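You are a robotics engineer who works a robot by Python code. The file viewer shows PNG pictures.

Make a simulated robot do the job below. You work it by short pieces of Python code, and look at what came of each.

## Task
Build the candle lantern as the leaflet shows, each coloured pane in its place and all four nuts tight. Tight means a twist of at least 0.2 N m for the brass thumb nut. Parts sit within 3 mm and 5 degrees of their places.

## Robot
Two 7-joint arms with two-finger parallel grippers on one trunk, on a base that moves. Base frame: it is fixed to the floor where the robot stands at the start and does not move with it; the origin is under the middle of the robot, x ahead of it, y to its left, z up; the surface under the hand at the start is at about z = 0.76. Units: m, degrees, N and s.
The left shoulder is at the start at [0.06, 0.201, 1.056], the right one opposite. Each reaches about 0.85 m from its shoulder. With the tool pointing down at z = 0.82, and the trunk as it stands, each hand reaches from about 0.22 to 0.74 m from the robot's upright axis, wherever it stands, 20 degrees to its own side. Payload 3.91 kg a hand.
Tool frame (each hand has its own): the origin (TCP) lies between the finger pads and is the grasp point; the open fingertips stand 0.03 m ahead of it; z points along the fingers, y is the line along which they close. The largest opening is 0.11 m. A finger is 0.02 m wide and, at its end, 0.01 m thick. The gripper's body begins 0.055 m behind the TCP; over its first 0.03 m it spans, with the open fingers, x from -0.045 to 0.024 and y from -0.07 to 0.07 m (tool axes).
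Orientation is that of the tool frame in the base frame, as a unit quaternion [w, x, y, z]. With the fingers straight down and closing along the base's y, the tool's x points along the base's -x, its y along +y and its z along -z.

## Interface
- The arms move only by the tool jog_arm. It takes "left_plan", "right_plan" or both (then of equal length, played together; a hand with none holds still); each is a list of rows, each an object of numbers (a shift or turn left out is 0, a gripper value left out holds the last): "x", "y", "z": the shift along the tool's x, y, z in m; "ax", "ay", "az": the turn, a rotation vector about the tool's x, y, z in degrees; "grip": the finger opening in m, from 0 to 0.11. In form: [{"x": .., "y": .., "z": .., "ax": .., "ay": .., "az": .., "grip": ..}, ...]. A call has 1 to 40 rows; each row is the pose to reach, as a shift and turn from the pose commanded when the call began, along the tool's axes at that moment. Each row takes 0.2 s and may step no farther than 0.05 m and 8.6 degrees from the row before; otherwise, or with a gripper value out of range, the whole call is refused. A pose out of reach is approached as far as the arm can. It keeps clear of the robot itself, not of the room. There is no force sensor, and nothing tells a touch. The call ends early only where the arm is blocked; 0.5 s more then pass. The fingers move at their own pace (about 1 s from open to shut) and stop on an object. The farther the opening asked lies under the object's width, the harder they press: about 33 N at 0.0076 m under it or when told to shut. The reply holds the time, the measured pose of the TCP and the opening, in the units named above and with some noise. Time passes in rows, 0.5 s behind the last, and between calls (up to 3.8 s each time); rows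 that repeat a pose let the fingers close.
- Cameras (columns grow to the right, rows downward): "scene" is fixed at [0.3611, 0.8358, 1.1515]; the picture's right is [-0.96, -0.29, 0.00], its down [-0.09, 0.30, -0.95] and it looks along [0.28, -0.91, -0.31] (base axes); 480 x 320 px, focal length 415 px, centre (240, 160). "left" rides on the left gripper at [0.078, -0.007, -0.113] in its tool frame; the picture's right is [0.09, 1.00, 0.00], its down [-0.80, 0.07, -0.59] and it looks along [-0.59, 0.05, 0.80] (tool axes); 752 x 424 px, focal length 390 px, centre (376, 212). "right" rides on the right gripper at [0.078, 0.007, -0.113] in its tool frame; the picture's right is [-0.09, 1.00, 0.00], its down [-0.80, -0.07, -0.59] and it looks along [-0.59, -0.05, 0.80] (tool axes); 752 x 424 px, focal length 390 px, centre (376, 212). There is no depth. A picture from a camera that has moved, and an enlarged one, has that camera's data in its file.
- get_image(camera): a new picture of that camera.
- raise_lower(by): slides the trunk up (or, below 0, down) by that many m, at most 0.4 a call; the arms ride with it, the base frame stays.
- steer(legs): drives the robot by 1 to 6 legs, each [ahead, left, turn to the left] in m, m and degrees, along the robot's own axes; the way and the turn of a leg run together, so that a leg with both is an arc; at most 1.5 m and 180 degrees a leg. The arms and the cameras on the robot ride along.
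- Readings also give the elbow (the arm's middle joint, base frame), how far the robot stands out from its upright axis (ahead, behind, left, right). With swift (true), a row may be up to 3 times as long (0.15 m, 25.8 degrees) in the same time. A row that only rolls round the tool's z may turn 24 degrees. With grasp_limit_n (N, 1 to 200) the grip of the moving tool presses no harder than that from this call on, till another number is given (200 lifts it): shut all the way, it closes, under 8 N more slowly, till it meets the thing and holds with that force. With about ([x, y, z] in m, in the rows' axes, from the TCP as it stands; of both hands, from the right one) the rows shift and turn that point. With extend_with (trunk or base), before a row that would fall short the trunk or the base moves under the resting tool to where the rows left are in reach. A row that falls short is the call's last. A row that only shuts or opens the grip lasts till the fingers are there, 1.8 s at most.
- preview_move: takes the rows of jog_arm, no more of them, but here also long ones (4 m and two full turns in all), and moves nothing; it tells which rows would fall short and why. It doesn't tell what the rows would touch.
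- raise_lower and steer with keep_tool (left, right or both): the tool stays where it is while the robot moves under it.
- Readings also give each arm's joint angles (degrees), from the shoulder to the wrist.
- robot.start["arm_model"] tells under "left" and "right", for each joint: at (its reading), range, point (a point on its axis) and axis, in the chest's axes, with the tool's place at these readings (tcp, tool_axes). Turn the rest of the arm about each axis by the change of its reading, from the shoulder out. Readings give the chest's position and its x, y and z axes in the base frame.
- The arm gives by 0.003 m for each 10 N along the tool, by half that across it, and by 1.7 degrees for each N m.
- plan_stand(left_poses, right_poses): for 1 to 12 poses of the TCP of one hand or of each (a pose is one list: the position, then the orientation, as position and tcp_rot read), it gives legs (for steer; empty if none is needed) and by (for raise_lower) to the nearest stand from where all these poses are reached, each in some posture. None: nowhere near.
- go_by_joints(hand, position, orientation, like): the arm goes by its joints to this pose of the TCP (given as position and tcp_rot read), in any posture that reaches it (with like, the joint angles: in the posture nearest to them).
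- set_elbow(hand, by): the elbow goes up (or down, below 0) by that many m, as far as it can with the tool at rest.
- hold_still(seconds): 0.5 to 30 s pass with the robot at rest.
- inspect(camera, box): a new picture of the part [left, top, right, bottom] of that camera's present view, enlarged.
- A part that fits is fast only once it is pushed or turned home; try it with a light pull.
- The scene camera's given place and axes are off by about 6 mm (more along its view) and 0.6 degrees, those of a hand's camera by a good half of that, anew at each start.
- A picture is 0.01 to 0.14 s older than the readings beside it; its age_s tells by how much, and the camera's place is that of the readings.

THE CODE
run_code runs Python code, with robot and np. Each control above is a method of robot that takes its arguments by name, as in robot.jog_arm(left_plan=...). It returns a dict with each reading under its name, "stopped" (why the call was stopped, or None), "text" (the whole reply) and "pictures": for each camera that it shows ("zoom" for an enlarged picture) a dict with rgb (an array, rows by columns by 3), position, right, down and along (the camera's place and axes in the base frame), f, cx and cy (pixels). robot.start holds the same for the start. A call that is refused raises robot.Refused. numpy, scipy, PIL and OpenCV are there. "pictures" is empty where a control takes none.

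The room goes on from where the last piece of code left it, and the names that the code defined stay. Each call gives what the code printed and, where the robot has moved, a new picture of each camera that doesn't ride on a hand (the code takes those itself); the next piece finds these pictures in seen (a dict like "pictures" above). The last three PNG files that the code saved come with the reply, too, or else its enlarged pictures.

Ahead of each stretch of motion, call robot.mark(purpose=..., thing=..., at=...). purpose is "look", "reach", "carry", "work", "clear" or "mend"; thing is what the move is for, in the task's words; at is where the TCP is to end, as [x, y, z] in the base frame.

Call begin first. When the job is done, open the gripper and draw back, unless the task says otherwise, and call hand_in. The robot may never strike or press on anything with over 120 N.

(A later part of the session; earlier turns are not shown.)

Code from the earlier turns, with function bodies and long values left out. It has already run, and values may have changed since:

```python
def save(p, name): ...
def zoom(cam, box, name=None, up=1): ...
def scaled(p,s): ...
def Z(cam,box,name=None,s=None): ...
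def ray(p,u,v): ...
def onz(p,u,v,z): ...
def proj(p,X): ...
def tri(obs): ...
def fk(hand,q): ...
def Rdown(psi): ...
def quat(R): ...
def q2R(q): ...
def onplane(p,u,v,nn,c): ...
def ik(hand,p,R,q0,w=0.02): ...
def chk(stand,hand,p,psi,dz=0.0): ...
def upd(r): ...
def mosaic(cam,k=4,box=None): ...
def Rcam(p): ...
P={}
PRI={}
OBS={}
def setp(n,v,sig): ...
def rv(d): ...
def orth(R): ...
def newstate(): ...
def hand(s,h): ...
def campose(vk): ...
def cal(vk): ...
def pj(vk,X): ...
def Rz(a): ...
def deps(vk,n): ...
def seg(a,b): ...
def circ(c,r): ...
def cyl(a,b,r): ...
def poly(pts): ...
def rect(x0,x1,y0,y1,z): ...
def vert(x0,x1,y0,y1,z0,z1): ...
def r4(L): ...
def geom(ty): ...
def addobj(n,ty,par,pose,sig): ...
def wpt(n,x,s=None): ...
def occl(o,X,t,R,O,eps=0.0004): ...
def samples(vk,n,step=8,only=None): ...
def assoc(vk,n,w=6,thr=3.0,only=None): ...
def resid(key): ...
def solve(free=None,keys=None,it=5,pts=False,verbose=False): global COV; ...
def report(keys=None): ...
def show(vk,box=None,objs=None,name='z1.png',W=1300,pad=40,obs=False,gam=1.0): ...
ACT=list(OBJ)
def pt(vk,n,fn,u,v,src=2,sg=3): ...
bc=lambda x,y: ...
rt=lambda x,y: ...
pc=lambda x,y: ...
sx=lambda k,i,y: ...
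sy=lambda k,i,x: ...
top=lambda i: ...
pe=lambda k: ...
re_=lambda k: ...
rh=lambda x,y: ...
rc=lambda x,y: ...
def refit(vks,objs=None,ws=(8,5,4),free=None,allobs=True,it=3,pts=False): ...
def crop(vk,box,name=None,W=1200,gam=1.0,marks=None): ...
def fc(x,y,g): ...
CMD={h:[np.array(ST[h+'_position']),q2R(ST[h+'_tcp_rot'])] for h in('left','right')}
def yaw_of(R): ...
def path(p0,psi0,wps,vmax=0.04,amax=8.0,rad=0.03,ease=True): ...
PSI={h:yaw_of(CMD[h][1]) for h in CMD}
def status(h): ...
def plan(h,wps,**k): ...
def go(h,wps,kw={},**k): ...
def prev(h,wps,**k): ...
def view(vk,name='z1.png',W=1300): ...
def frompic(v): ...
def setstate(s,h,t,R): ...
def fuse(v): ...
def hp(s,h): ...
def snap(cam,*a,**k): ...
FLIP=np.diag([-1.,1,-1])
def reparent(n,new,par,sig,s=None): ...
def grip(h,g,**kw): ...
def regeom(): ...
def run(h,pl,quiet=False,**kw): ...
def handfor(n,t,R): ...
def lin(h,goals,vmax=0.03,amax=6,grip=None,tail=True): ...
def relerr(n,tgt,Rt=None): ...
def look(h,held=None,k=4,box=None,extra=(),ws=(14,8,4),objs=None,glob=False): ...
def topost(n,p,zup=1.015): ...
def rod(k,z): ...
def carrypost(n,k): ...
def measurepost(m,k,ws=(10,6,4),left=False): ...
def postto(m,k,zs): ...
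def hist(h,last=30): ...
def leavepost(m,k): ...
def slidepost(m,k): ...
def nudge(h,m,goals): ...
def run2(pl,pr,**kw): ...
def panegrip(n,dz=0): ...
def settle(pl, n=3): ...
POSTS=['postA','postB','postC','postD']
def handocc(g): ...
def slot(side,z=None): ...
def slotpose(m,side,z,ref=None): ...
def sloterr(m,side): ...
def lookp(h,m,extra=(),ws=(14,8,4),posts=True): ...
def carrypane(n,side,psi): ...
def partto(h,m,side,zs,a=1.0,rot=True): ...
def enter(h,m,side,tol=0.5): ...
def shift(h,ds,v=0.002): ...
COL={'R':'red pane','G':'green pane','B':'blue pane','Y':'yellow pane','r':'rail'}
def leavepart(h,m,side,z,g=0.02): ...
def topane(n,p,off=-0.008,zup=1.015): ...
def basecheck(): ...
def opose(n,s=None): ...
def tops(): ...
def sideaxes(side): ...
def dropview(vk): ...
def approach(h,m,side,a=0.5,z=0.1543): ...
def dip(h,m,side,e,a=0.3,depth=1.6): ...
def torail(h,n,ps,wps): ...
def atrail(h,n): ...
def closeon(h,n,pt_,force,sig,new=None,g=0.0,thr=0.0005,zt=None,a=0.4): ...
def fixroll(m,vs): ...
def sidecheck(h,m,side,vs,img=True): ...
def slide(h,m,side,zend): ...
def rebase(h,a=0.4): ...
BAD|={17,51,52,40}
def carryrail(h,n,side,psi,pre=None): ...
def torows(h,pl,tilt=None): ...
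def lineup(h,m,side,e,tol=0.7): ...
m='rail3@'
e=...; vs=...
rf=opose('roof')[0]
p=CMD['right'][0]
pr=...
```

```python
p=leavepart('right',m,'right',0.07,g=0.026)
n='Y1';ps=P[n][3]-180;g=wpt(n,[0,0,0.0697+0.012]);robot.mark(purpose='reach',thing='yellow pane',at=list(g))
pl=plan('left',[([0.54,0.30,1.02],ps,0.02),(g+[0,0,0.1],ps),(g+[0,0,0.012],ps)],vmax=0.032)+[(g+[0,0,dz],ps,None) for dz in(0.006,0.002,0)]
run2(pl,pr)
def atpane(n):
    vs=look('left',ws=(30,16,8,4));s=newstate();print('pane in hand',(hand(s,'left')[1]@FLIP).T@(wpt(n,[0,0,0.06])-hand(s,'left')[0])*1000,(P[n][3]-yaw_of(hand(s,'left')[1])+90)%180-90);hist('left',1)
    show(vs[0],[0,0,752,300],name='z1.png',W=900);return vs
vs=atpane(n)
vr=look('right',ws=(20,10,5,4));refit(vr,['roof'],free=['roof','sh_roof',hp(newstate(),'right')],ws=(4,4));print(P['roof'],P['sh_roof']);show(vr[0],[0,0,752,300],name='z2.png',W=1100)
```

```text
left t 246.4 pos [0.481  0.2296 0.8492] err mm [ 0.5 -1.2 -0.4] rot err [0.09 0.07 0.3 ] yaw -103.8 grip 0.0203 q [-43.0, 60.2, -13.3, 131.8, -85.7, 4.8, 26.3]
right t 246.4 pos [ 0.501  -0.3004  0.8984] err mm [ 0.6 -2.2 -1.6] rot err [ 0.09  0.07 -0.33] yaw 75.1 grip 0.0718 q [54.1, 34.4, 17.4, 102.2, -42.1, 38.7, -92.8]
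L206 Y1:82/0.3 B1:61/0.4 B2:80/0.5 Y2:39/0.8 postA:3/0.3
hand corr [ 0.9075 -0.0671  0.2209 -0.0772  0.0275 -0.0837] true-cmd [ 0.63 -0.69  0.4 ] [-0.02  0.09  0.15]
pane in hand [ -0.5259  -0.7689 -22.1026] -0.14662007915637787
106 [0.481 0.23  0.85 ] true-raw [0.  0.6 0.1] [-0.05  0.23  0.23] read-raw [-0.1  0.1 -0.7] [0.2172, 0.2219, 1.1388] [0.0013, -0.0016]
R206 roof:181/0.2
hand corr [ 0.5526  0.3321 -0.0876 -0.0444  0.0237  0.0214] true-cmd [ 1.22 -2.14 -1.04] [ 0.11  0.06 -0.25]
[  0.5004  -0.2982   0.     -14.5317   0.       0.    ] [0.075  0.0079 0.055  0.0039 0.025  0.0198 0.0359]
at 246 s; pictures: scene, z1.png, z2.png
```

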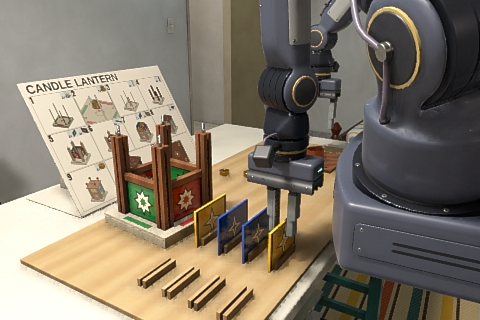

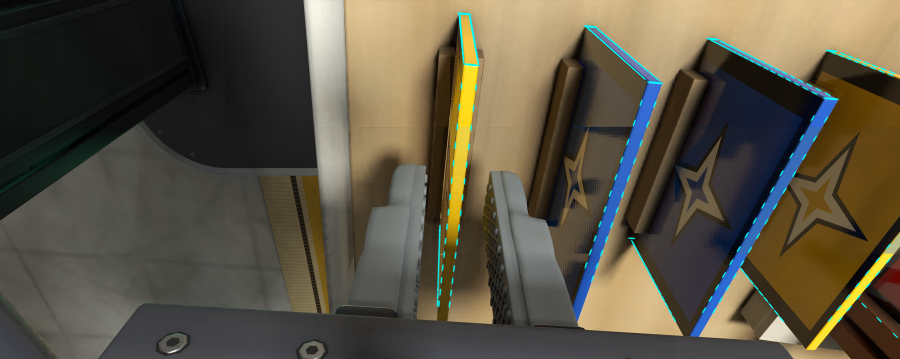

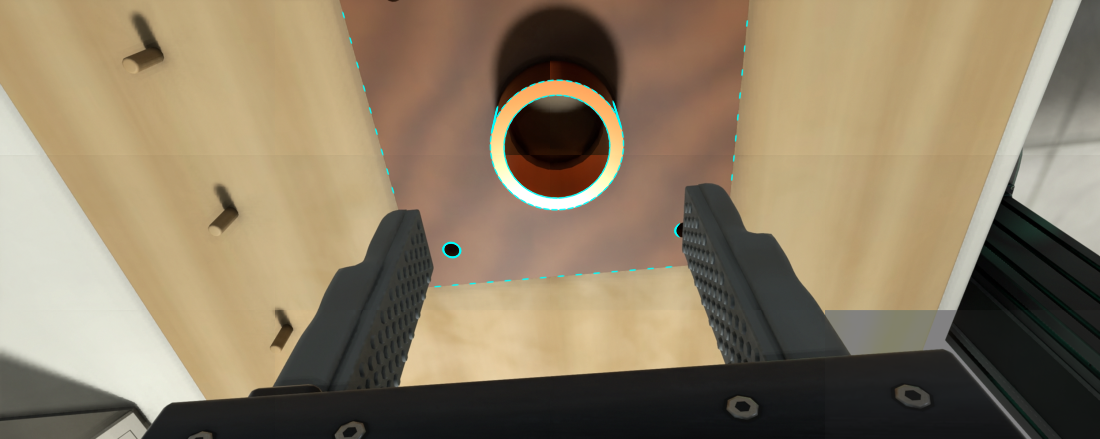

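```python
def closeon(h,n,pt_,force,sig,new=None,g=0.0,thr=0.0005,zt=None,a=0.4,dx=0):
    s=newstate();th,Rh=hand(s,h);dy=Rh[:,1]@(wpt(n,pt_)-th)
    rebase(h,a);t,R=CMD[h];y=R[:,1];d=y*(y@(wpt(n,pt_)-t))+R[:,0]*dx;m=new or n+'@'
    reparent(n,m,h,sig,s);P[m][1]-=dy;P[m][0]+=dx
    if zt is not None:
        d[2]=zt-t[2];P[m][2]-=zt-th[2]
    PRI[m][0][:]=P[m]
    if dx: run(h,lin(h,[(t+d,R)],0.004)+lin(h,[(t+d,R)],grip=g)*3,grasp_limit_n=force)
    elif np.linalg.norm(d)>thr: run(h,lin(h,[(t+d,R)],grip=g)*4,grasp_limit_n=force)
    else: grip(h,g,grasp_limit_n=force)
def carrypane(n,side,psi,dx=0):
    closeon('left',n,[0,0,0.06],20,[0.001,0.0004,0.001,0.2,0.1,1],dx=dx);m=n+'@';p=CMD['left'][0]
    P[m][3]=np.round(P[m][3]/180)*180+0.1;P[m][4]=-0.04;PRI[m][0][:]=P[m]
    t,R=handfor(m,*slotpose(m,side,0.1565,ref=psi+P[m][3]));ps=psi+(yaw_of(R)-psi+180)%360-180
    robot.mark(purpose='carry',thing=COL[n[0]],at=list(t-[0,0,0.0745]))
    hi=t[2]+0.033;d=(t-p)[:2];L=np.linalg.norm(d)
    k=max(0,(0.575-p[0])/d[0]) if p[0]<0.575 else 0
    pl=plan('left',[(p+[0,0,0.10],PSI['left']),(np.r_[p[:2]+d*k*0.6,hi],PSI['left']+(ps-PSI['left'])*k*0.6),(np.r_[t[:2],hi],ps),(t+[0,0,0.012],ps)],rad=0.02,vmax=0.035)
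    pl+=[(t+[0,0,dz],ps,None,R@Rdown(ps).T) for dz in(0.008,0.005,0.003,0.0015,0.0006,0)]
    r=robot.preview_move(left_plan=torows('left',pl[:40]));assert 'every row is in reach' in r['text'],r['text']
    run('left',pl)
    vs=lookp('left',m,['scene'],ws=(24,12,6,4));e=sloterr(m,side);hist('left',1);tops()
    show(vs[0],[0,0,752,300],name='z1.png',gam=0.7,W=1100);show(vs[1],None,[m],name='z2.png',W=700,pad=60);return vs,e
vs,e=carrypane('Y1','far',-109.25,dx=0.007);m='Y1@'
```

```text
left t 250.2 pos [0.4811 0.2379 0.8486] err mm [-1.   0.7 -1.2] rot err [ 0.04 -0.3   0.04] yaw -104.0 grip 0.0028 q [-37.5, 59.2, -9.1, 132.8, -96.5, 9.3, 34.4]
left t 255.5 pos [0.7839 0.1425 1.0265] err mm [-1.9 -0.6 -2.9] rot err [ 0.12  0.1  -0.21] yaw -110.0 grip 0.0028 q [-12.4, 59.5, 20.5, 62.2, -37.6, 73.4, -61.2]
L208 base:71/0.3 B1:34/0.2 B2:43/0.2 Y2:39/0.3 cupF:58/0.8 candleF:47/0.9 postD:8/0.3 postC:33/0.5 postB:21/1.8 postA:77/0.6 rail4F:27/0.8 rail2F:40/3.5 rail3F:49/0.6 Y1@:48/0.2
S208 base:36/0.3 postD:24/0.2 postC:32/0.3 Y1@:71/0.3
true-cmd [-0.4   0.24 -1.1 ] [ 0.07  0.11 -0.26] Y1@ [  6.0961   0.1451 -82.8933 180.1255  -0.0284   0.0178]
Y1@ far across 1.02 0.37 along 0.45 height 154.6 154.6 lean -0.12
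108 [0.785 0.143 1.028] true-raw [-0.5  1.  -1.2] [ 0.05  0.3  -0.08] read-raw [-1.9  0.2 -3. ] [0.2162, 0.2217, 1.1413] [0.002, -0.0015]
post tops {'A': [0.36, 0.07, -0.12], 'B': [-0.02, -0.06, 3.33], 'C': [0.36, -0.27, -0.8], 'D': [-0.01, 0.04, 0.8]}
at 256 s; pictures: scene, z1.png, z2.png
```

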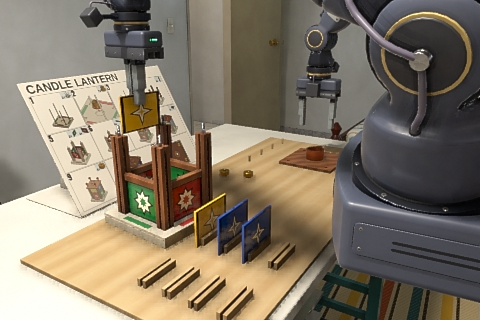

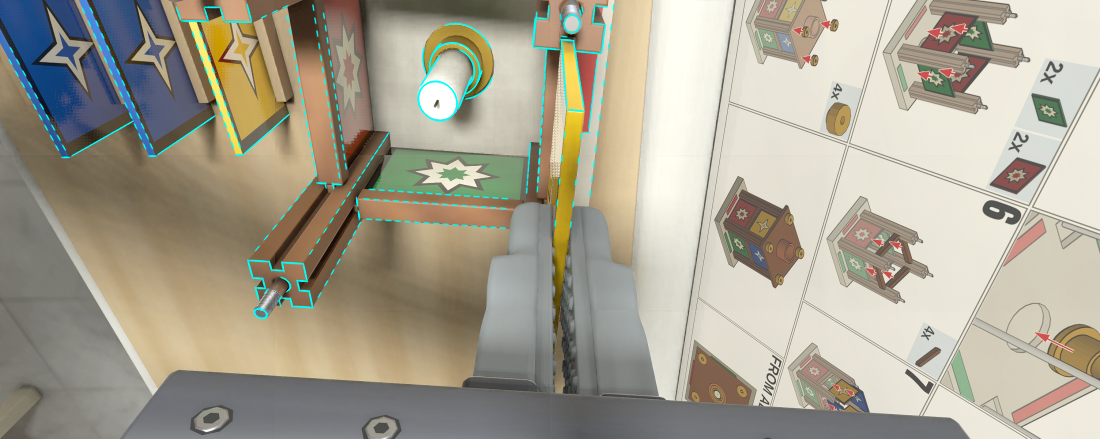

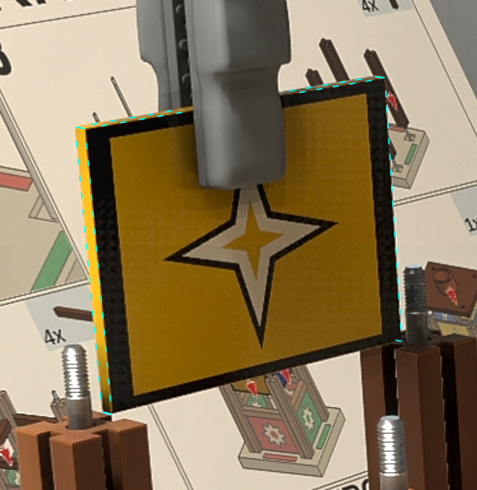

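```python
def refitF(vs):
    F=[n for n in ACT if n[-1]=='F']
    for w in(8,5,4):
        for vk in vs:
            for n in F: assoc(vk,n,w)
        solve(free=F,keys=[k for k in OBS if k[1] in F],it=2)
    for n in F: print(n,np.round(P[n]*[1e3,1e3,1e3,1,1,1],1),end='; ')
    print()
refitF(vs[:1])
solve(free=[hp(newstate(),'left'),m]+POSTS,keys=[k for k in OBS if k[0] in vs or k[1] in POSTS]);e=sloterr(m,'far')
e=lineup('left',m,'far',e)
```

```text
cupF [ 0.1 -0.1 -4.7  0.  -1.6 -0. ]; candleF [-0.2  0.6 -0.2  0.  -0.   0.1]; R2F [54.9  0.   0.2 90.2  0.1  0.1]; G2F [ -0.  -54.7   0.3  -0.2   0.1   0.4]; G1F [ 0. 55. -0.  0.  0.  0.]; R1F [-54.7  -0.   -0.1  89.9  -0.1   0.2]; rail4F [55.  -0.1 70.2 89.7 -0.2  0. ]; rail1F [ 1.2 55.2 69.1  0.1 -0.9  0.4]; rail2F [-54.3   0.   70.1  90.2  -0.1   0.1]; rail3F [  0.2 -55.   70.2  -0.    0.1  -0.1]; 
Y1@ far across 1.01 0.36 along 0.44 height 154.6 154.6 lean -0.12
left t 256.4 pos [0.7859 0.1417 1.0278] err mm [ 0.2 -1.1  0.1] rot err [-0.1  -0.2  -0.03] yaw -109.6 grip 0.0028 q [-12.4, 59.5, 20.4, 62.4, -37.7, 72.9, -60.7]
L209 base:66/0.5 B1:32/0.1 B2:41/0.2 Y2:39/0.2 cupF:59/0.7 candleF:52/0.3 postD:8/0.2 postC:31/0.4 postB:16/1.2 postA:77/0.6 rail4F:27/0.9 rail2F:48/0.6 rail3F:49/0.3 Y1@:48/0.2
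true-cmd [ 0.32 -0.33  0.68] [-0.11 -0.26 -0.01] Y1@ [  6.0769   0.1199 -82.8718 180.0998  -0.0305   0.0265]
Y1@ far across -0.78 -0.82 along -0.22 height 154.7 154.7 lean 0.28
109 [0.786 0.142 1.028] true-raw [-0.1  0.7 -0.3] [-0.07 -0.01  0.01] read-raw [-0.2 -0.  -0.8] [0.2162, 0.2216, 1.1413] [0.0019, -0.0016]
at 256 s; pictures: scene, z1.png
```

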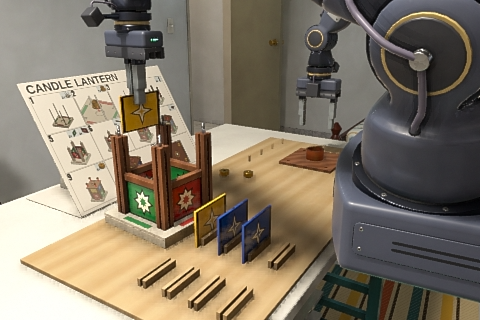

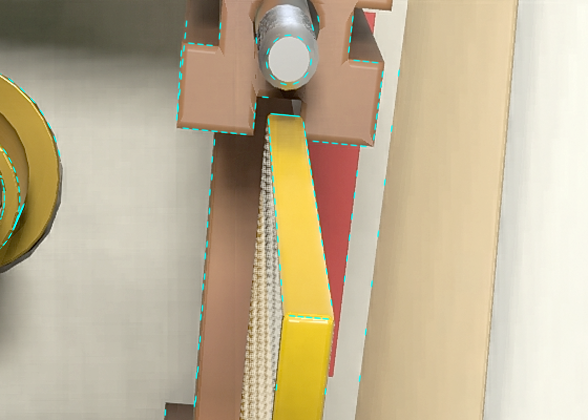

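```python
def dip2(h,m,side,e,gain=0.7,depth=1.6):
    u,nn=sideaxes(side);d=-(nn*(e[0]+e[1])/2+u*e[2])*gain/1000;hgt=(e[3]+e[4])/2-153
    p,R=CMD[h]
    run(h,lin(h,[(p+d+[0,0,-max(hgt-1.0,0)/1000],R,0.003),(p+d+[0,0,-max(hgt-0.6,0)/1000],R,0.003),(p+d+[0,0,-(hgt+depth)/1000],R,0.0012)],tail=False))
    vs=lookp(h,m,ws=(10,6,4));e=sloterr(m,side);hist(h,1);show(vs[0],[320,0,460,100],name='z1.png',gam=0.7,W=600);return vs,e
vs,e=dip2('left',m,'far',e);e,d=sidecheck('left',m,'far',vs)
```

```text
left t 257.5 pos [0.7843 0.1417 1.0239] err mm [-0.9 -1.4 -0.5] rot err [-0.26 -0.18 -0.03] yaw -109.6 grip 0.0028 q [-12.3, 59.6, 20.4, 62.9, -37.7, 72.3, -60.6]
L210 base:71/0.3 B1:30/0.1 B2:43/0.2 Y2:39/0.2 cupF:60/0.7 candleF:46/0.4 postD:8/0.1 postC:32/0.3 postB:17/1.2 postA:77/0.7 rail4F:27/1.2 rail2F:49/0.6 rail3F:49/0.2 Y1@:45/0.2
true-cmd [-0.05 -0.45  0.33] [-0.22 -0.26 -0.03] Y1@ [  6.0711   0.1071 -82.8596 180.0871  -0.0323   0.0278]
Y1@ far across 0.07 -0.01 along -0.44 height 151.2 151.0 lean 0.31
110 [0.785 0.143 1.025] true-raw [-0.5  0.6 -0.6] [-0.18 -0.01 -0.01] read-raw [-1.3 -0.4 -1.4] [0.2162, 0.2217, 1.1413] [0.002, -0.0015]
in-hand change [-0.06  0.06  0.26  0.09  0.01 -0.02]
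Y1@ far across -0.05 0.01 along -0.38 height 151.4 151.2 lean 0.32
at 258 s; pictures: scene, z1.png, z2.png
```

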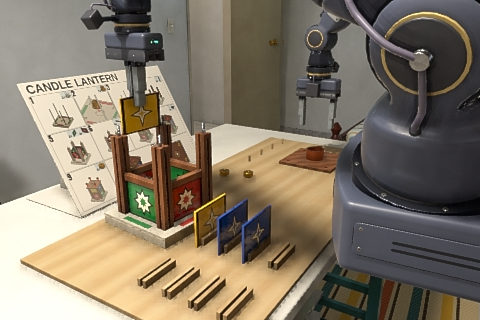

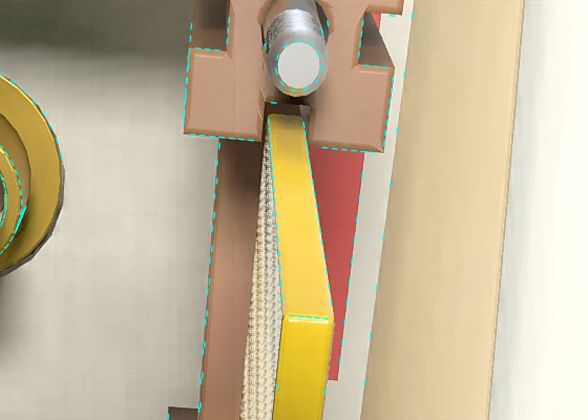

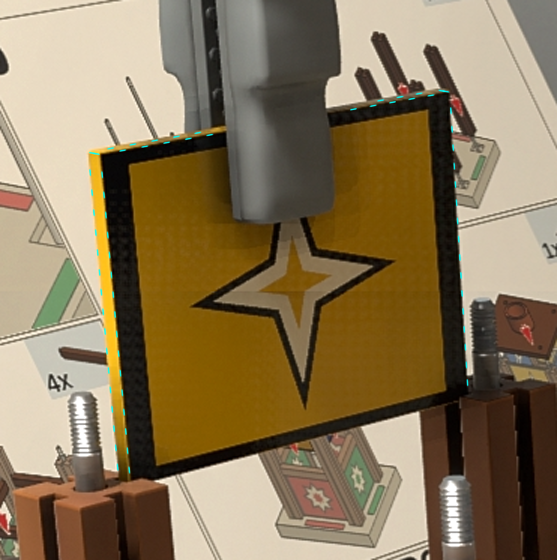

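```python
vs,e=slide('left',m,'far',0.082)
if max(e[3],e[4])<83.0:
    p=leavepart('left',m,'far',0.082);vs=topane('B1',p,off=-0.007,zup=1.02)
else: show(vs[0],[0,0,752,300],name='z2.png',gam=0.7,W=800)
```

```text
left t 260.0 pos [0.7862 0.1418 0.9549] err mm [ 0.6 -1.   0.1] rot err [ 0.15 -0.17  0.04] yaw -109.6 grip 0.0028 q [-10.1, 65.5, 19.5, 64.5, -41.0, 65.4, -58.9]
L211 base:50/0.8 B1:3/0.5 B2:27/0.5 Y2:34/0.3 cupF:70/1.2 candleF:53/0.5 postC:68/1.3 postB:36/1.8 postA:26/0.4 rail4F:11/0.7 rail1F:9/3.1 rail2F:53/0.8 rail3F:42/0.2 Y1@:10/0.9
true-cmd [0.63 0.07 0.82] [-0.06 -0.19  0.06] Y1@ [  6.0551   0.1417 -82.7933 180.1287  -0.0197   0.0202]
Y1@ far across -0.77 -0.75 along 0.29 height 82.0 82.0 lean 0.19
111 [0.786 0.143 0.956] true-raw [0.2 0.9 0.1] [-0.13 -0.11  0.12] read-raw [ 0.2 -0.1 -0.6] [0.2168, 0.2217, 1.1403] [0.002, -0.0015]
left t 264.5 pos [0.5289 0.2248 0.8494] err mm [ 0.3 -1.  -0.2] rot err [ 0.23 -0.11  0.03] yaw -104.2 grip 0.0202 q [-26.9, 57.8, -2.6, 124.8, -69.7, 17.2, 0.1]
L213 base:49/0.9 B1:76/0.6 B2:60/0.2 Y2:76/0.7 postB:1/1.3 postA:3/0.7
hand corr [-0.0106  0.5371  0.2571 -0.0869  0.017  -0.0424] true-cmd [-0.5   0.05  0.72] [ 0.12 -0.1  -0.05]
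pane in hand [  6.9727   0.4674 -22.4007] 0.05055556442289344
113 [0.528 0.226 0.85 ] true-raw [-0.9  0.9  0. ] [ 0.05 -0.02  0.01] read-raw [-0.1 -0.1 -0.8] [0.2156, 0.2219, 1.1396] [0.0015, -0.0015]
at 265 s; pictures: scene, z1.png
```

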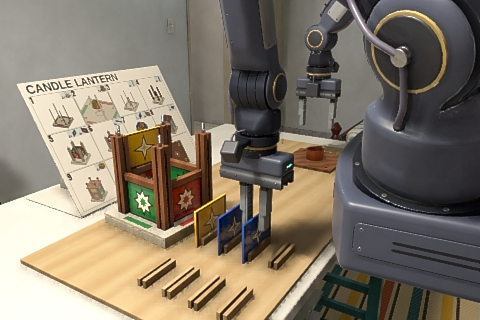

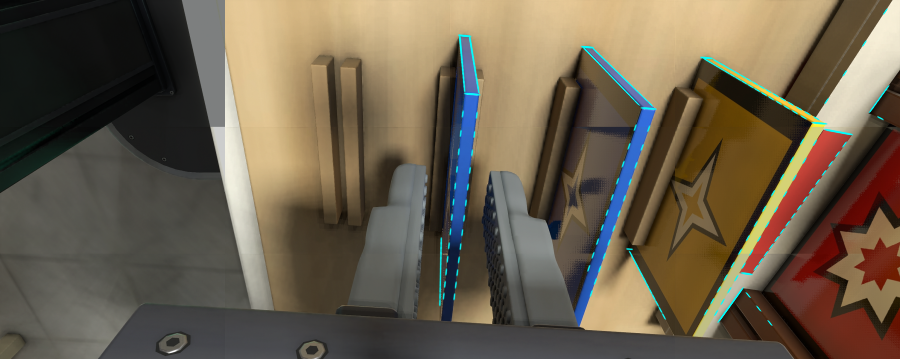

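```python
vs,e=carrypane('B1','right',-19.25);m='B1@'
```

```text
left t 266.7 pos [0.5294 0.2244 0.8489] err mm [ 1.  -1.5 -1.2] rot err [ 0.12 -0.05  0.05] yaw -104.2 grip 0.0032 q [-26.8, 58.0, -2.5, 124.6, -69.5, 17.3, -0.2]
left t 272.1 pos [0.7059 0.1053 1.0282] err mm [-1.5 -0.3 -1.5] rot err [ 0.06  0.02 -0.33] yaw -19.8 grip 0.0032 q [-28.0, 53.3, 3.9, 75.8, -22.8, 63.6, 32.3]
L215 base:106/0.5 nutA:55/0.9 nutB:55/1.4 nutD:58/1.1 cupF:56/0.6 candleF:54/0.8 postD:11/0.6 postC:71/0.2 postB:60/0.5 postA:37/0.5 rail4F:24/0.3 rail1F:51/1.3 rail2F:17/1.0 rail3F:26/0.9 Y1F:17/3.0 B1@:47/0.4
S215 base:34/0.5 postD:25/0.4 postA:36/0.2 Y1F:5/0.1 B1@:69/0.5
true-cmd [-1.37 -0.5  -0.71] [ 0.13  0.   -0.34] B1@ [   7.0036   -0.1205  -82.1876 -180.126    -0.0715   -0.027 ]
B1@ right across -0.28 -1.30 along -1.24 height 156.1 155.9 lean -0.09
115 [0.706 0.105 1.029] true-raw [-2.   0.5 -0.8] [ 0.17  0.02 -0.3 ] read-raw [-2.2  0.6 -1.6] [0.2159, 0.2217, 1.1396] [0.0017, -0.0017]
post tops {'A': [0.39, 0.08, 0.01], 'B': [-0.06, -0.08, 2.93], 'C': [0.36, -0.38, 0.19], 'D': [-0.02, 0.01, 0.09]}
at 272 s; pictures: scene, z1.png, z2.png
```

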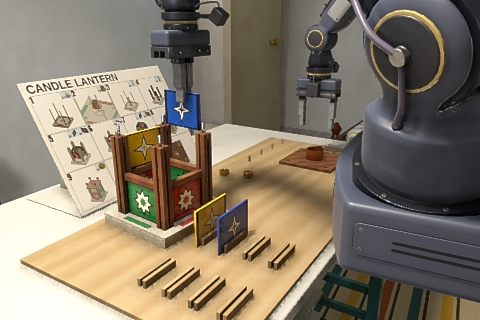

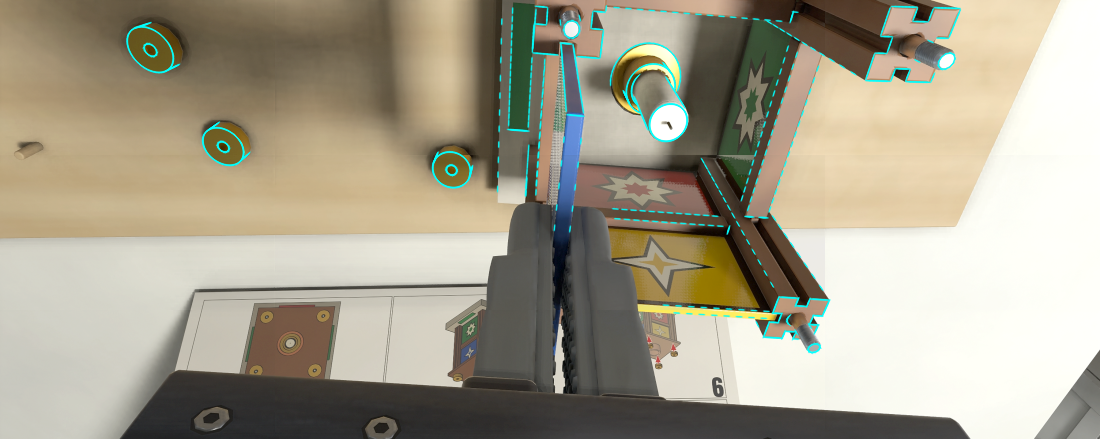

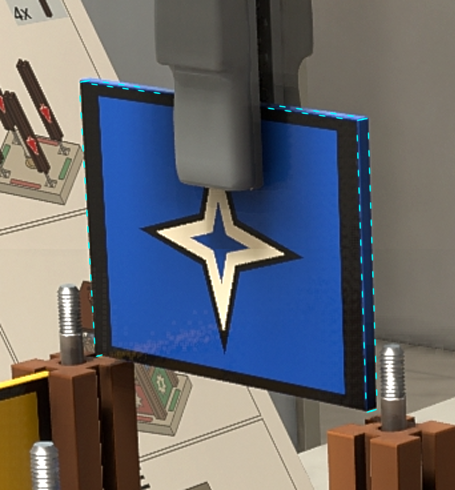

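```python
def lineup(h,m,side,e,tol=0.9):
    if abs(e[0]+e[1])/2>0.6 or abs(e[0]-e[1])>0.5 or abs(e[2])>0.8 or e[3]>156.5:
        vs,e=approach(h,m,side,a=0.45,z=0.1541)
    if abs(e[0]+e[1])/2<=tol and abs(e[0]-e[1])<=0.55 and abs(e[2])<=1.2 and min(e[3],e[4])>153.2:
        vs,e=dip2(h,m,side,e,gain=0.65);e,d=sidecheck(h,m,side,vs)
    return e
e=lineup('left',m,'right',e)
```

```text
left t 273.2 pos [0.7085 0.1058 1.026 ] err mm [ 1.2  0.2 -1.1] rot err [-0.19  0.02  0.42] yaw -18.8 grip 0.0032 q [-27.8, 53.4, 3.7, 75.8, -22.6, 63.1, 32.9]
L216 base:106/0.6 nutA:54/0.8 nutB:56/1.1 nutD:56/0.9 cupF:55/0.7 candleF:54/0.8 postD:11/0.5 postC:71/0.2 postB:60/0.4 postA:37/0.5 rail4F:24/0.2 rail1F:52/1.1 rail2F:16/0.9 rail3F:27/0.7 Y1F:17/3.1 B1@:48/0.4
true-cmd [ 0.42 -0.4   0.14] [-0.22  0.04  0.36] B1@ [   6.9216   -0.1159  -82.1906 -180.0876   -0.0915    0.0286]
B1@ right across -0.80 -0.22 along 0.50 height 154.3 154.2 lean 0.24
116 [0.708 0.105 1.027] true-raw [-1.   0.2 -0.6] [-0.15  0.07  0.17] read-raw [-0.3  0.8 -1.9] [0.216, 0.2217, 1.1396] [0.0018, -0.0017]
at 273 s; pictures: scene, z1.png
```

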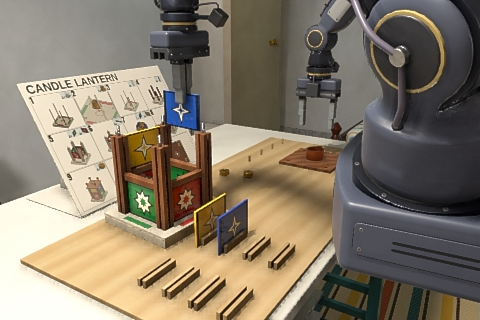

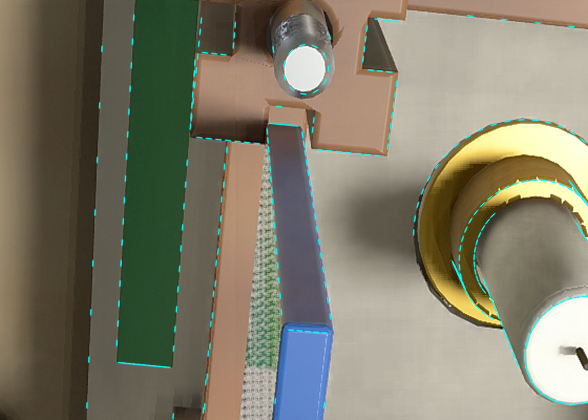

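```python
def dip2(h,m,side,e,gain=0.65,depth=1.6,yg=0.35):
    u,nn=sideaxes(side);d=-(nn*(e[0]+e[1])/2+u*e[2])*gain/1000;hgt=(e[3]+e[4])/2-153
    p,R=CMD[h]
    if abs(e[1]-e[0])>0.35: R=Rz(-np.degrees((e[1]-e[0])/92)*yg)@R
    run(h,lin(h,[(p+d+[0,0,-max(hgt-1.0,0)/1000],R,0.003),(p+d+[0,0,-max(hgt-0.6,0)/1000],R,0.003),(p+d+[0,0,-(hgt+depth)/1000],R,0.0012)],tail=False))
    vs=lookp(h,m,ws=(10,6,4));e=sloterr(m,side);hist(h,1);show(vs[0],[320,0,460,100],name='z1.png',gam=0.7,W=600);return vs,e
vs,e=dip2('left',m,'right',e);e,d=sidecheck('left',m,'right',vs)
```

```text
left t 274.3 pos [0.7067 0.1052 1.025 ] err mm [-0.5 -0.8  0.8] rot err [-0.15  0.24  0.55] yaw -18.8 grip 0.0032 q [-27.7, 53.5, 3.7, 75.9, -22.5, 63.0, 32.9]
L217 base:106/0.5 nutA:56/0.9 nutB:53/1.0 nutD:58/1.0 cupF:57/0.6 candleF:54/0.7 postD:11/0.4 postC:71/0.2 postB:63/0.3 postA:36/0.6 rail4F:22/0.3 rail1F:51/1.2 rail2F:17/1.0 rail3F:26/0.9 Y1F:16/2.9 B1@:45/0.5
true-cmd [-0.57 -0.06  1.44] [-0.16  0.18  0.45] B1@ [   6.9067   -0.1013  -82.1607 -180.0713   -0.0871    0.0321]
B1@ right across -0.44 0.07 along -1.11 height 152.8 152.6 lean 0.23
117 [0.707 0.106 1.026] true-raw [-2.   0.5  0.6] [-0.1   0.21  0.27] read-raw [-1.9 -0.2 -0. ] [0.2157, 0.2218, 1.1397] [0.0016, -0.0016]
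in-hand change [ 0.36 -0.04  0.09 -0.13  0.03 -0.26]
B1@ right across -0.37 -0.06 along -0.76 height 152.7 152.9 lean 0.20
at 274 s; pictures: scene, z1.png, z2.png
```

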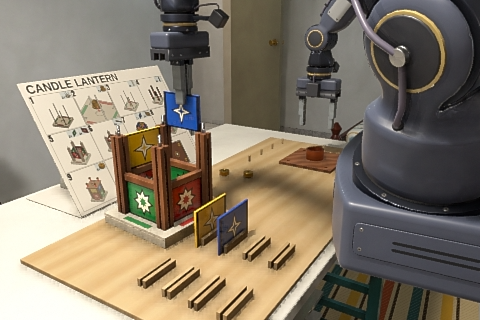

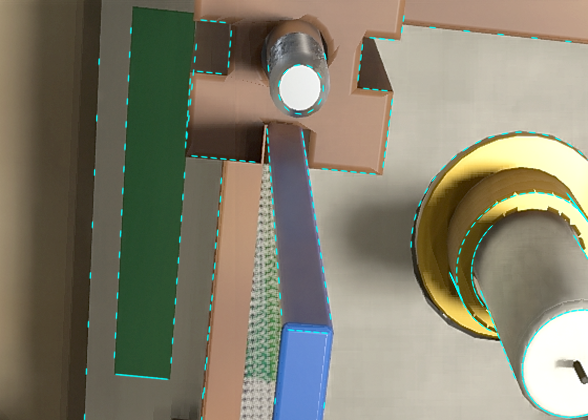

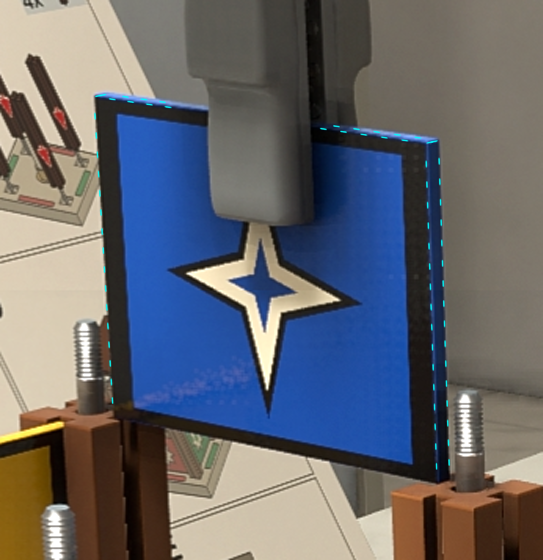

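```python
BAD.add(newstate());u,nn=sideaxes('right')
robot.mark(purpose='mend',thing='blue pane',at=list(CMD['left'][0]+[0,0,0.002]))
dd=u*0.00045+nn*0.0001
shift('left',[dd*0.5+[0,0,0.0024],dd+[0,0,0.0024]],0.003)
vs=lookp('left',m,ws=(10,6,4));e=sloterr(m,'right');hist('left',1)
if max(abs(e[0]),abs(e[1]))<0.6 and abs(e[2])<0.7:
    robot.mark(purpose='carry',thing='blue pane',at=list(CMD['left'][0]-[0,0,0.072]))
    vs,e=dip2('left',m,'right',e,gain=0.2,yg=0);e,d=sidecheck('left',m,'right',vs)
else: show(vs[0],[320,0,460,100],name='z1.png',gam=0.7,W=600)
```

```text
left t 274.7 pos [0.7085 0.1064 1.0253] err mm [ 0.9  0.5 -1.3] rot err [-0.17  0.13  0.55] yaw -18.8 grip 0.0032 q [-27.8, 53.4, 3.7, 75.9, -22.6, 63.0, 32.9]
L218 base:109/0.5 nutA:56/1.0 nutB:56/1.2 nutD:59/1.1 cupF:56/0.8 candleF:54/0.8 postD:11/0.5 postC:71/0.2 postB:62/0.2 postA:36/0.5 rail4F:24/0.2 rail1F:51/1.3 rail2F:17/1.0 rail3F:26/0.7 Y1F:15/3.1 B1@:45/0.4
true-cmd [-0.18 -0.38 -0.72] [-0.19  0.12  0.49] B1@ [   6.9959   -0.1187  -82.1625 -180.1123   -0.0817   -0.0266]
B1@ right across -0.53 -0.05 along 0.01 height 153.0 152.9 lean 0.23
118 [0.707 0.106 1.026] true-raw [-1.6  0.2 -1.5] [-0.12  0.14  0.31] read-raw [-0.5  1.  -2.1] [0.216, 0.2217, 1.1395] [0.0018, -0.0017]
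left t 275.7 pos [0.7089 0.1061 1.025 ] err mm [ 1.3  0.1 -0.1] rot err [-0.17  0.13  0.55] yaw -18.8 grip 0.0032 q [-27.8, 53.5, 3.7, 75.8, -22.6, 63.0, 32.9]
L219 base:111/0.6 nutA:56/1.0 nutB:56/1.2 nutD:57/1.0 cupF:54/0.7 candleF:54/0.7 postD:11/0.4 postC:71/0.2 postB:63/0.2 postA:36/0.4 rail4F:24/0.2 rail1F:52/1.2 rail2F:16/1.1 rail3F:27/0.7 Y1F:17/3.1 B1@:45/0.4
true-cmd [ 0.18 -0.73  0.46] [-0.19  0.08  0.47] B1@ [   6.9814   -0.1153  -82.1522 -180.101    -0.0858   -0.0192]
B1@ right across -0.66 -0.23 along 0.50 height 152.6 152.6 lean 0.22
119 [0.708 0.105 1.026] true-raw [-1.2 -0.2 -0.3] [-0.13  0.11  0.29] read-raw [-0.1  0.7 -0.9] [0.216, 0.2217, 1.1396] [0.0018, -0.0017]
in-hand change [ 0.3  -0.05  0.01 -0.12  0.01 -0.2 ]
B1@ right across -0.62 -0.37 along 0.80 height 152.5 152.8 lean 0.21
at 276 s; pictures: scene, z1.png, z2.png
```

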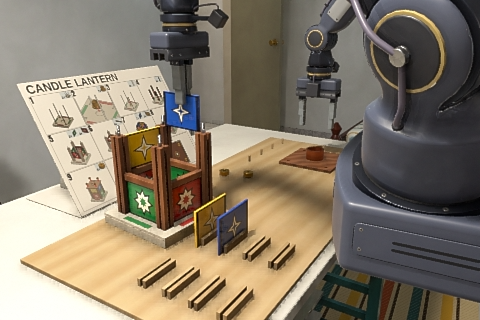

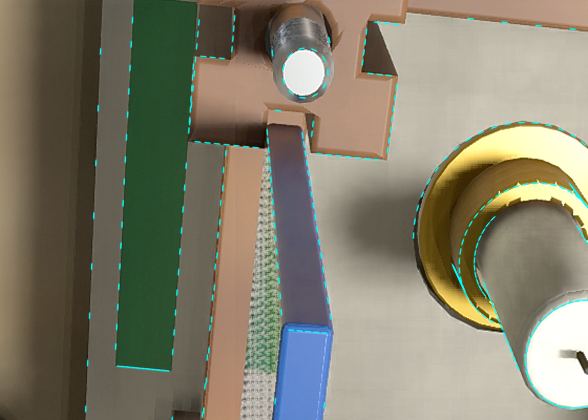

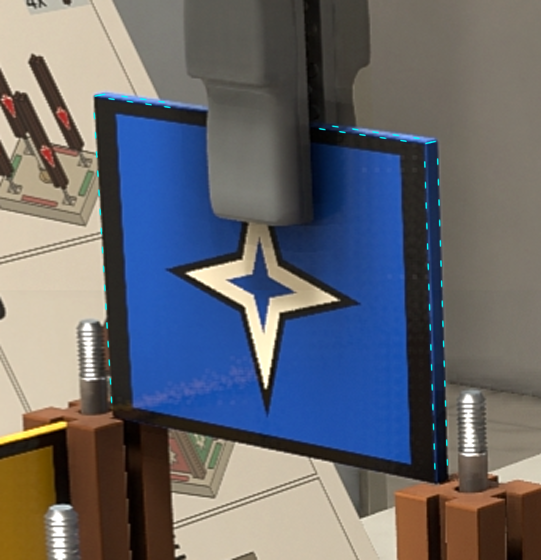

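```python
BAD.add(newstate())
dd=nn*0.0007-u*0.0001
shift('left',[dd*0.6+[0,0,0.0003],dd+[0,0,0.0002],dd+[0,0,-0.0012]],0.003)
vs=lookp('left',m,ws=(10,6,4));e=sloterr(m,'right');hist('left',1);show(vs[0],[320,0,460,100],name='z1.png',gam=0.7,W=600)
```

```text
left t 276.6 pos [0.7083 0.1067 1.0237] err mm [ 0.5  0.  -0.2] rot err [-0.17  0.13  0.42] yaw -18.9 grip 0.0032 q [-27.6, 53.4, 3.6, 76.4, -22.6, 62.4, 32.8]
L220 base:111/0.5 nutA:56/0.9 nutB:56/1.1 nutD:59/0.9 cupF:57/0.7 candleF:54/0.6 postD:11/1.8 postC:71/0.2 postB:63/0.2 postA:34/0.4 rail4F:23/0.3 rail1F:51/1.2 rail2F:17/1.0 rail3F:26/1.6 Y1F:13/3.4 B1@:45/0.5
true-cmd [-0.62  0.04 -0.32] [-0.27  0.05  0.42] B1@ [   7.093    -0.1413  -82.1385 -180.1492   -0.0862   -0.0977]
B1@ right across 0.47 0.71 along -0.41 height 150.5 150.7 lean 0.28
120 [0.707 0.107 1.024] true-raw [-2.   0.6 -1.1] [-0.21  0.07  0.23] read-raw [-0.9  0.6 -1. ] [0.2159, 0.2217, 1.1396] [0.0017, -0.0017]
at 277 s; pictures: scene, z1.png
```

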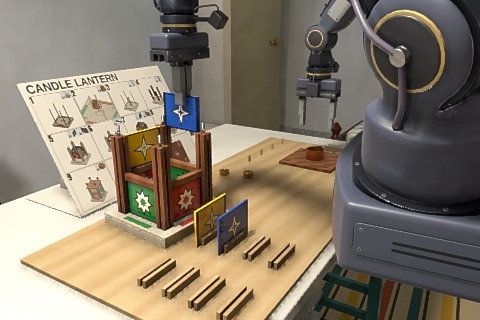

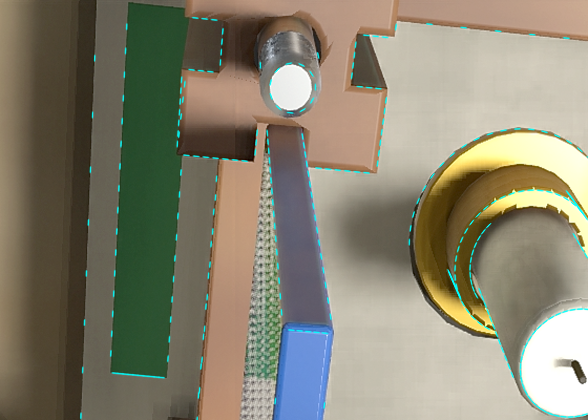

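```python
vs,e=slide('left',m,'right',0.082)
if max(e[3],e[4])<83.0:
    p=leavepart('left',m,'right',0.082);vs=topane('B2',p,off=-0.007,zup=1.02)
else: show(vs[0],[0,0,752,300],name='z2.png',gam=0.7,W=800)
```

```text
left t 279.0 pos [0.7074 0.1062 0.9539] err mm [ 0.2  0.8 -0.4] rot err [0.19 0.35 0.1 ] yaw -18.9 grip 0.0032 q [-25.8, 60.2, 3.1, 77.6, -25.3, 54.9, 34.6]
L221 base:81/0.5 nutA:63/1.3 nutB:60/1.2 nutD:71/1.5 cupF:66/0.9 candleF:60/1.0 postC:20/0.6 postB:49/1.9 postA:67/1.0 rail4F:19/0.4 rail1F:52/0.8 rail2F:40/1.7 rail3F:10/0.8 B1@:10/0.7
true-cmd [0.15 0.26 0.45] [ 0.19 -0.01  0.02] B1@ [   7.088    -0.1373  -82.1347 -180.1432   -0.0864   -0.0951]
B1@ right across 0.23 0.39 along -0.12 height 81.9 81.8 lean -0.18
121 [0.707 0.106 0.955] true-raw [-1.3  0.8 -0.5] [0.06 0.05 0.13] read-raw [-1.3  1.4 -1.4] [0.2157, 0.2222, 1.1391] [0.0018, -0.0017]
left t 284.2 pos [0.5753 0.2158 0.8497] err mm [0.1 1.6 0.1] rot err [ 0.16 -0.02 -0.14] yaw -104.2 grip 0.0202 q [-17.2, 58.3, 4.4, 116.2, -62.5, 25.7, -14.2]
L223 base:88/0.6 B2:75/0.6 Y2:59/0.5 postD:1/0.4 postB:17/2.3 postA:2/2.9 rail2F:14/1.7
hand corr [ 0.9764 -0.2323  0.278  -0.0518  0.0005 -0.0261] true-cmd [0.74 1.95 0.27] [ 0.07 -0.05 -0.17]
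pane in hand [  9.1193  -0.2055 -21.9559] 0.16871254578552453
123 [0.576 0.216 0.85 ] true-raw [-0.8  2.5 -0.7] [-0.06  0.02 -0.06] read-raw [-1.4  2.1 -0.8] [0.2155, 0.2225, 1.1396] [0.0016, -0.0014]
at 284 s; pictures: scene, z1.png
```

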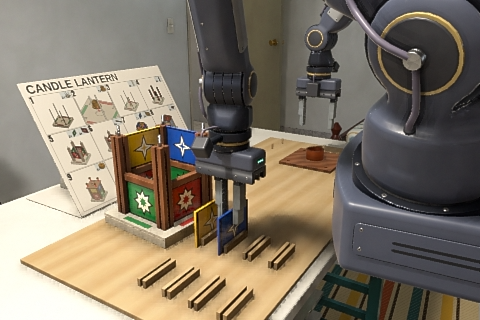

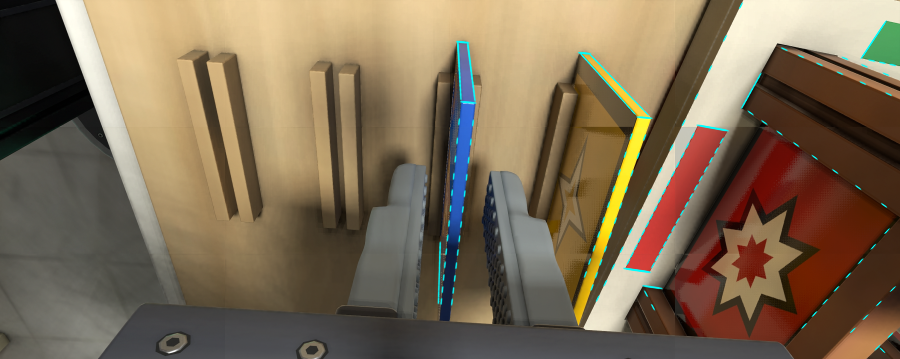

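```python
vs,e=carrypane('B2','left',-19.25);m='B2@'
```

```text
left t 285.9 pos [0.5756 0.2138 0.8492] err mm [-0.4 -1.8 -0.8] rot err [ 0.42  0.31 -0.01] yaw -104.2 grip 0.0029 q [-17.0, 58.5, 4.8, 115.8, -61.9, 26.4, -14.8]
left t 291.2 pos [0.7407 0.2087 1.028 ] err mm [-0.8 -1.2 -1.3] rot err [ 0.34 -0.26  0.17] yaw -19.6 grip 0.0029 q [-15.8, 45.8, 5.0, 82.5, -26.1, 61.6, 23.5]
L225 base:82/0.6 nutA:49/0.8 cupF:50/1.0 candleF:54/0.9 postD:64/0.3 postC:8/0.6 postB:41/0.4 postA:24/0.4 rail4F:32/0.5 rail1F:27/1.0 rail3F:34/1.5 Y1F:23/2.5 B1F:24/3.5 B2@:45/0.4
S225 base:36/0.6 postD:24/0.2 postC:29/0.3 postB:30/0.3 Y1F:1/0.0 B1F:1/0.9 B2@:61/0.3
true-cmd [-1.53 -1.3  -0.04] [ 0.29 -0.29  0.17] B2@ [   8.7745   -0.0991  -82.1377 -180.0925   -0.0785   -0.0969]
B2@ left across -1.37 -1.41 along -1.32 height 156.3 156.4 lean -0.33
125 [0.74  0.209 1.029] true-raw [-2.2  0.7 -0.6] [ 0.27 -0.28  0.16] read-raw [-1.5  0.8 -1.8] [0.2156, 0.2211, 1.1373] [0.0018, -0.0014]
post tops {'A': [0.3, 0.1, 0.21], 'B': [-0.06, -0.15, 2.35], 'C': [0.39, -0.4, 0.13], 'D': [-0.33, 0.2, -0.73]}
at 291 s; pictures: scene, z1.png, z2.png
```

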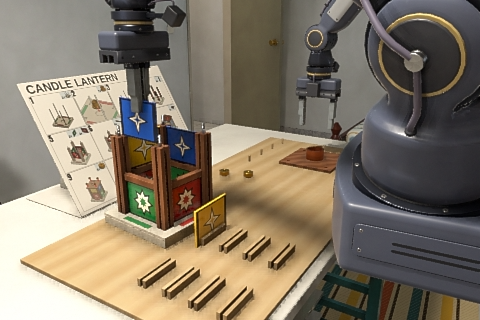

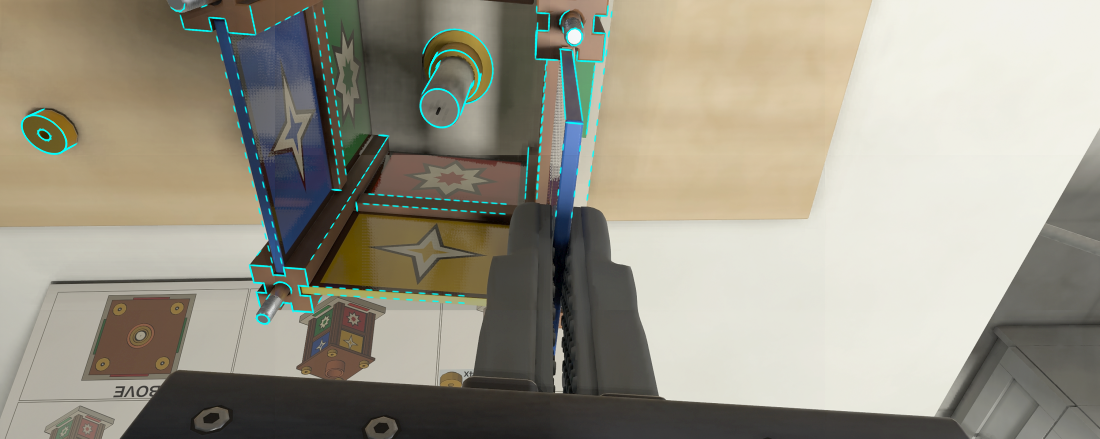

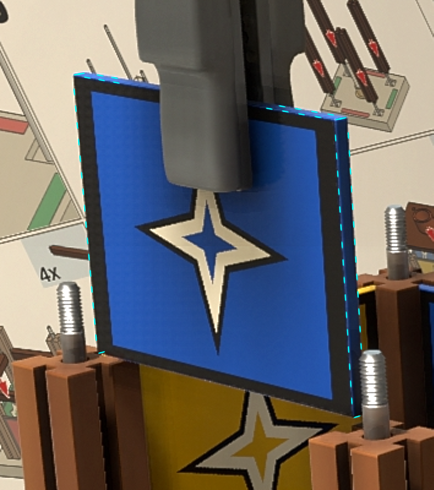

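```python
refitF(vs[:1])
def approach2(h,m,side,e,gain=0.75,z=154.2):
    u,nn=sideaxes(side);d=-(nn*(e[0]+e[1])/2+u*e[2])*gain/1000;hgt=(e[3]+e[4])/2;p,R=CMD[h]
    if abs(e[1]-e[0])>0.4: R=Rz(-np.degrees((e[1]-e[0])/92)*0.5)@R
    run(h,lin(h,[(p+d+[0,0,(z-hgt)/1000],R,0.0009)]))
    vs=lookp(h,m,ws=(10,6,4));e=sloterr(m,side);hist(h,1);show(vs[0],[320,0,460,100],name='z1.png',gam=0.7,W=600);return vs,e
def lineup(h,m,side,e,tol=0.8):
    if abs(e[0]+e[1])/2>0.6 or abs(e[0]-e[1])>0.5 or abs(e[2])>0.8 or e[3]>156.5:
        vs,e=approach2(h,m,side,e)
    if abs(e[0]+e[1])/2<=tol and abs(e[0]-e[1])<=0.55 and abs(e[2])<=1.0 and min(e[3],e[4])>153.2:
        vs,e=dip2(h,m,side,e,gain=0.5);e,d=sidecheck(h,m,side,vs)
    return e
e=lineup('left',m,'left',e)
```

```text
cupF [ 0.1 -0.1 -4.7  0.  -1.7 -0.2]; candleF [-0.2  0.6 -0.2  0.  -0.1  0.1]; R2F [54.9  0.   0.2 90.2  0.1  0.1]; G2F [ -0.  -54.7   0.3  -0.2   0.1   0.4]; G1F [ 0. 55. -0.  0.  0.  0.]; R1F [-54.7  -0.   -0.1  89.9  -0.1   0.2]; rail4F [55.  -0.1 70.3 89.8 -0.1 -0.1]; rail1F [ 1.1 54.8 69.3 -0.1 -2.3  0.2]; rail2F [-54.2  -0.1  70.1  90.1   0.    0.1]; rail3F [  0.3 -54.8  70.5   0.    0.6  -0.2]; Y1F [55.3 -0.1 82.2 89.8  0.3  0. ]; B1F [ -0.  -54.7  82.    0.3  -0.2   0.1]; 
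left t 292.1 pos [0.7421 0.2081 1.026 ] err mm [-0.7 -2.4 -1.2] rot err [ 0.23 -0.24  0.17] yaw -19.6 grip 0.0029 q [-15.8, 46.1, 5.0, 82.3, -26.1, 61.5, 23.5]
L226 base:83/0.4 nutA:50/0.8 cupF:51/0.9 candleF:54/0.9 postD:63/0.3 postC:8/0.4 postB:39/0.4 postA:25/0.4 rail4F:32/0.6 rail1F:27/0.5 rail3F:34/1.0 Y1F:24/0.2 B1F:32/0.2 B2@:46/0.5
true-cmd [-1.51 -2.2   0.06] [ 0.27 -0.28  0.17] B2@ [   8.5581   -0.0836  -82.1704 -180.0217   -0.0992    0.0499]
B2@ left across -1.23 -1.17 along -0.22 height 154.3 154.2 lean -0.29
126 [0.741 0.208 1.027] true-raw [-2.1 -0.2 -0.5] [ 0.25 -0.27  0.16] read-raw [-1.4 -0.5 -1.7] [0.2156, 0.2211, 1.1373] [0.0018, -0.0014]
at 292 s; pictures: scene, z1.png
```

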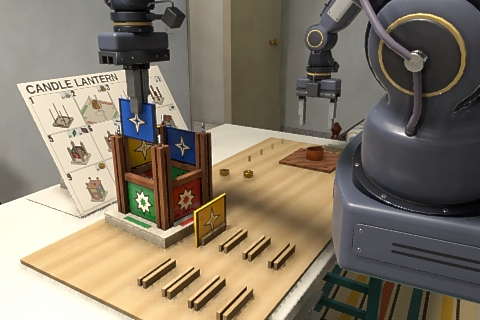

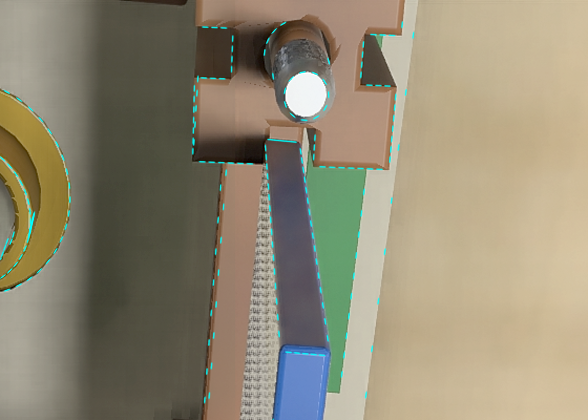

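```python
vs,e=approach2('left',m,'left',e,gain=0.55,z=154.0)
if abs(e[0]+e[1])/2<=0.7 and abs(e[0]-e[1])<=0.55 and abs(e[2])<=1.0 and min(e[3],e[4])>153.2:
    vs,e=dip2('left',m,'left',e,gain=0.4);e,d=sidecheck('left',m,'left',vs)
```

```text
left t 292.5 pos [0.7417 0.2093 1.0268] err mm [-1.5 -1.8 -0.1] rot err [ 0.23 -0.24  0.17] yaw -19.6 grip 0.0029 q [-15.7, 46.1, 5.0, 82.3, -26.1, 61.4, 23.3]
L227 base:81/0.4 nutA:50/0.9 cupF:51/0.8 candleF:54/0.9 postD:63/0.2 postC:7/0.3 postB:36/0.3 postA:25/0.4 rail4F:32/0.6 rail1F:27/0.4 rail3F:34/0.9 Y1F:24/0.3 B1F:32/0.2 B2@:46/0.5
true-cmd [-1.42 -2.07 -0.1 ] [ 0.27 -0.3   0.16] B2@ [   8.4887   -0.0854  -82.1775 -179.9929   -0.1189    0.0952]
B2@ left across -0.43 -0.34 along -0.10 height 153.9 153.7 lean -0.28
127 [0.742 0.209 1.027] true-raw [-2.  -0.1 -0.6] [ 0.25 -0.29  0.15] read-raw [-2.1  0.1 -0.6] [0.2156, 0.2212, 1.1373] [0.0018, -0.0014]
left t 293.5 pos [0.7429 0.2081 1.0236] err mm [-0.4 -3.2 -0.9] rot err [ 0.23 -0.24  0.17] yaw -19.6 grip 0.0029 q [-15.6, 46.4, 4.9, 82.2, -26.2, 61.2, 23.3]
L228 base:80/0.5 nutA:50/0.8 cupF:53/1.0 candleF:54/0.9 postD:63/0.3 postC:7/0.2 postB:34/0.3 postA:24/0.4 rail4F:31/0.6 rail1F:27/0.2 rail3F:34/1.1 Y1F:24/0.3 B1F:32/0.2 B2@:43/0.4
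true-cmd [-0.97 -2.1   0.03] [ 0.29 -0.26  0.16] B2@ [   8.4887   -0.0868  -82.1701 -179.9862   -0.1272    0.0922]
B2@ left across -0.15 -0.05 along 0.31 height 151.6 151.4 lean -0.27
128 [0.742 0.209 1.024] true-raw [-1.6 -0.1 -0.5] [ 0.27 -0.25  0.15] read-raw [-1.  -1.2 -1.4] [0.2156, 0.2211, 1.1373] [0.0019, -0.0014]
in-hand change [ 0.27 -0.1   0.36 -0.16  0.   -0.25]
B2@ left across -0.12 -0.28 along 0.58 height 151.8 152.0 lean -0.27
at 294 s; pictures: scene, z1.png, z2.png
```

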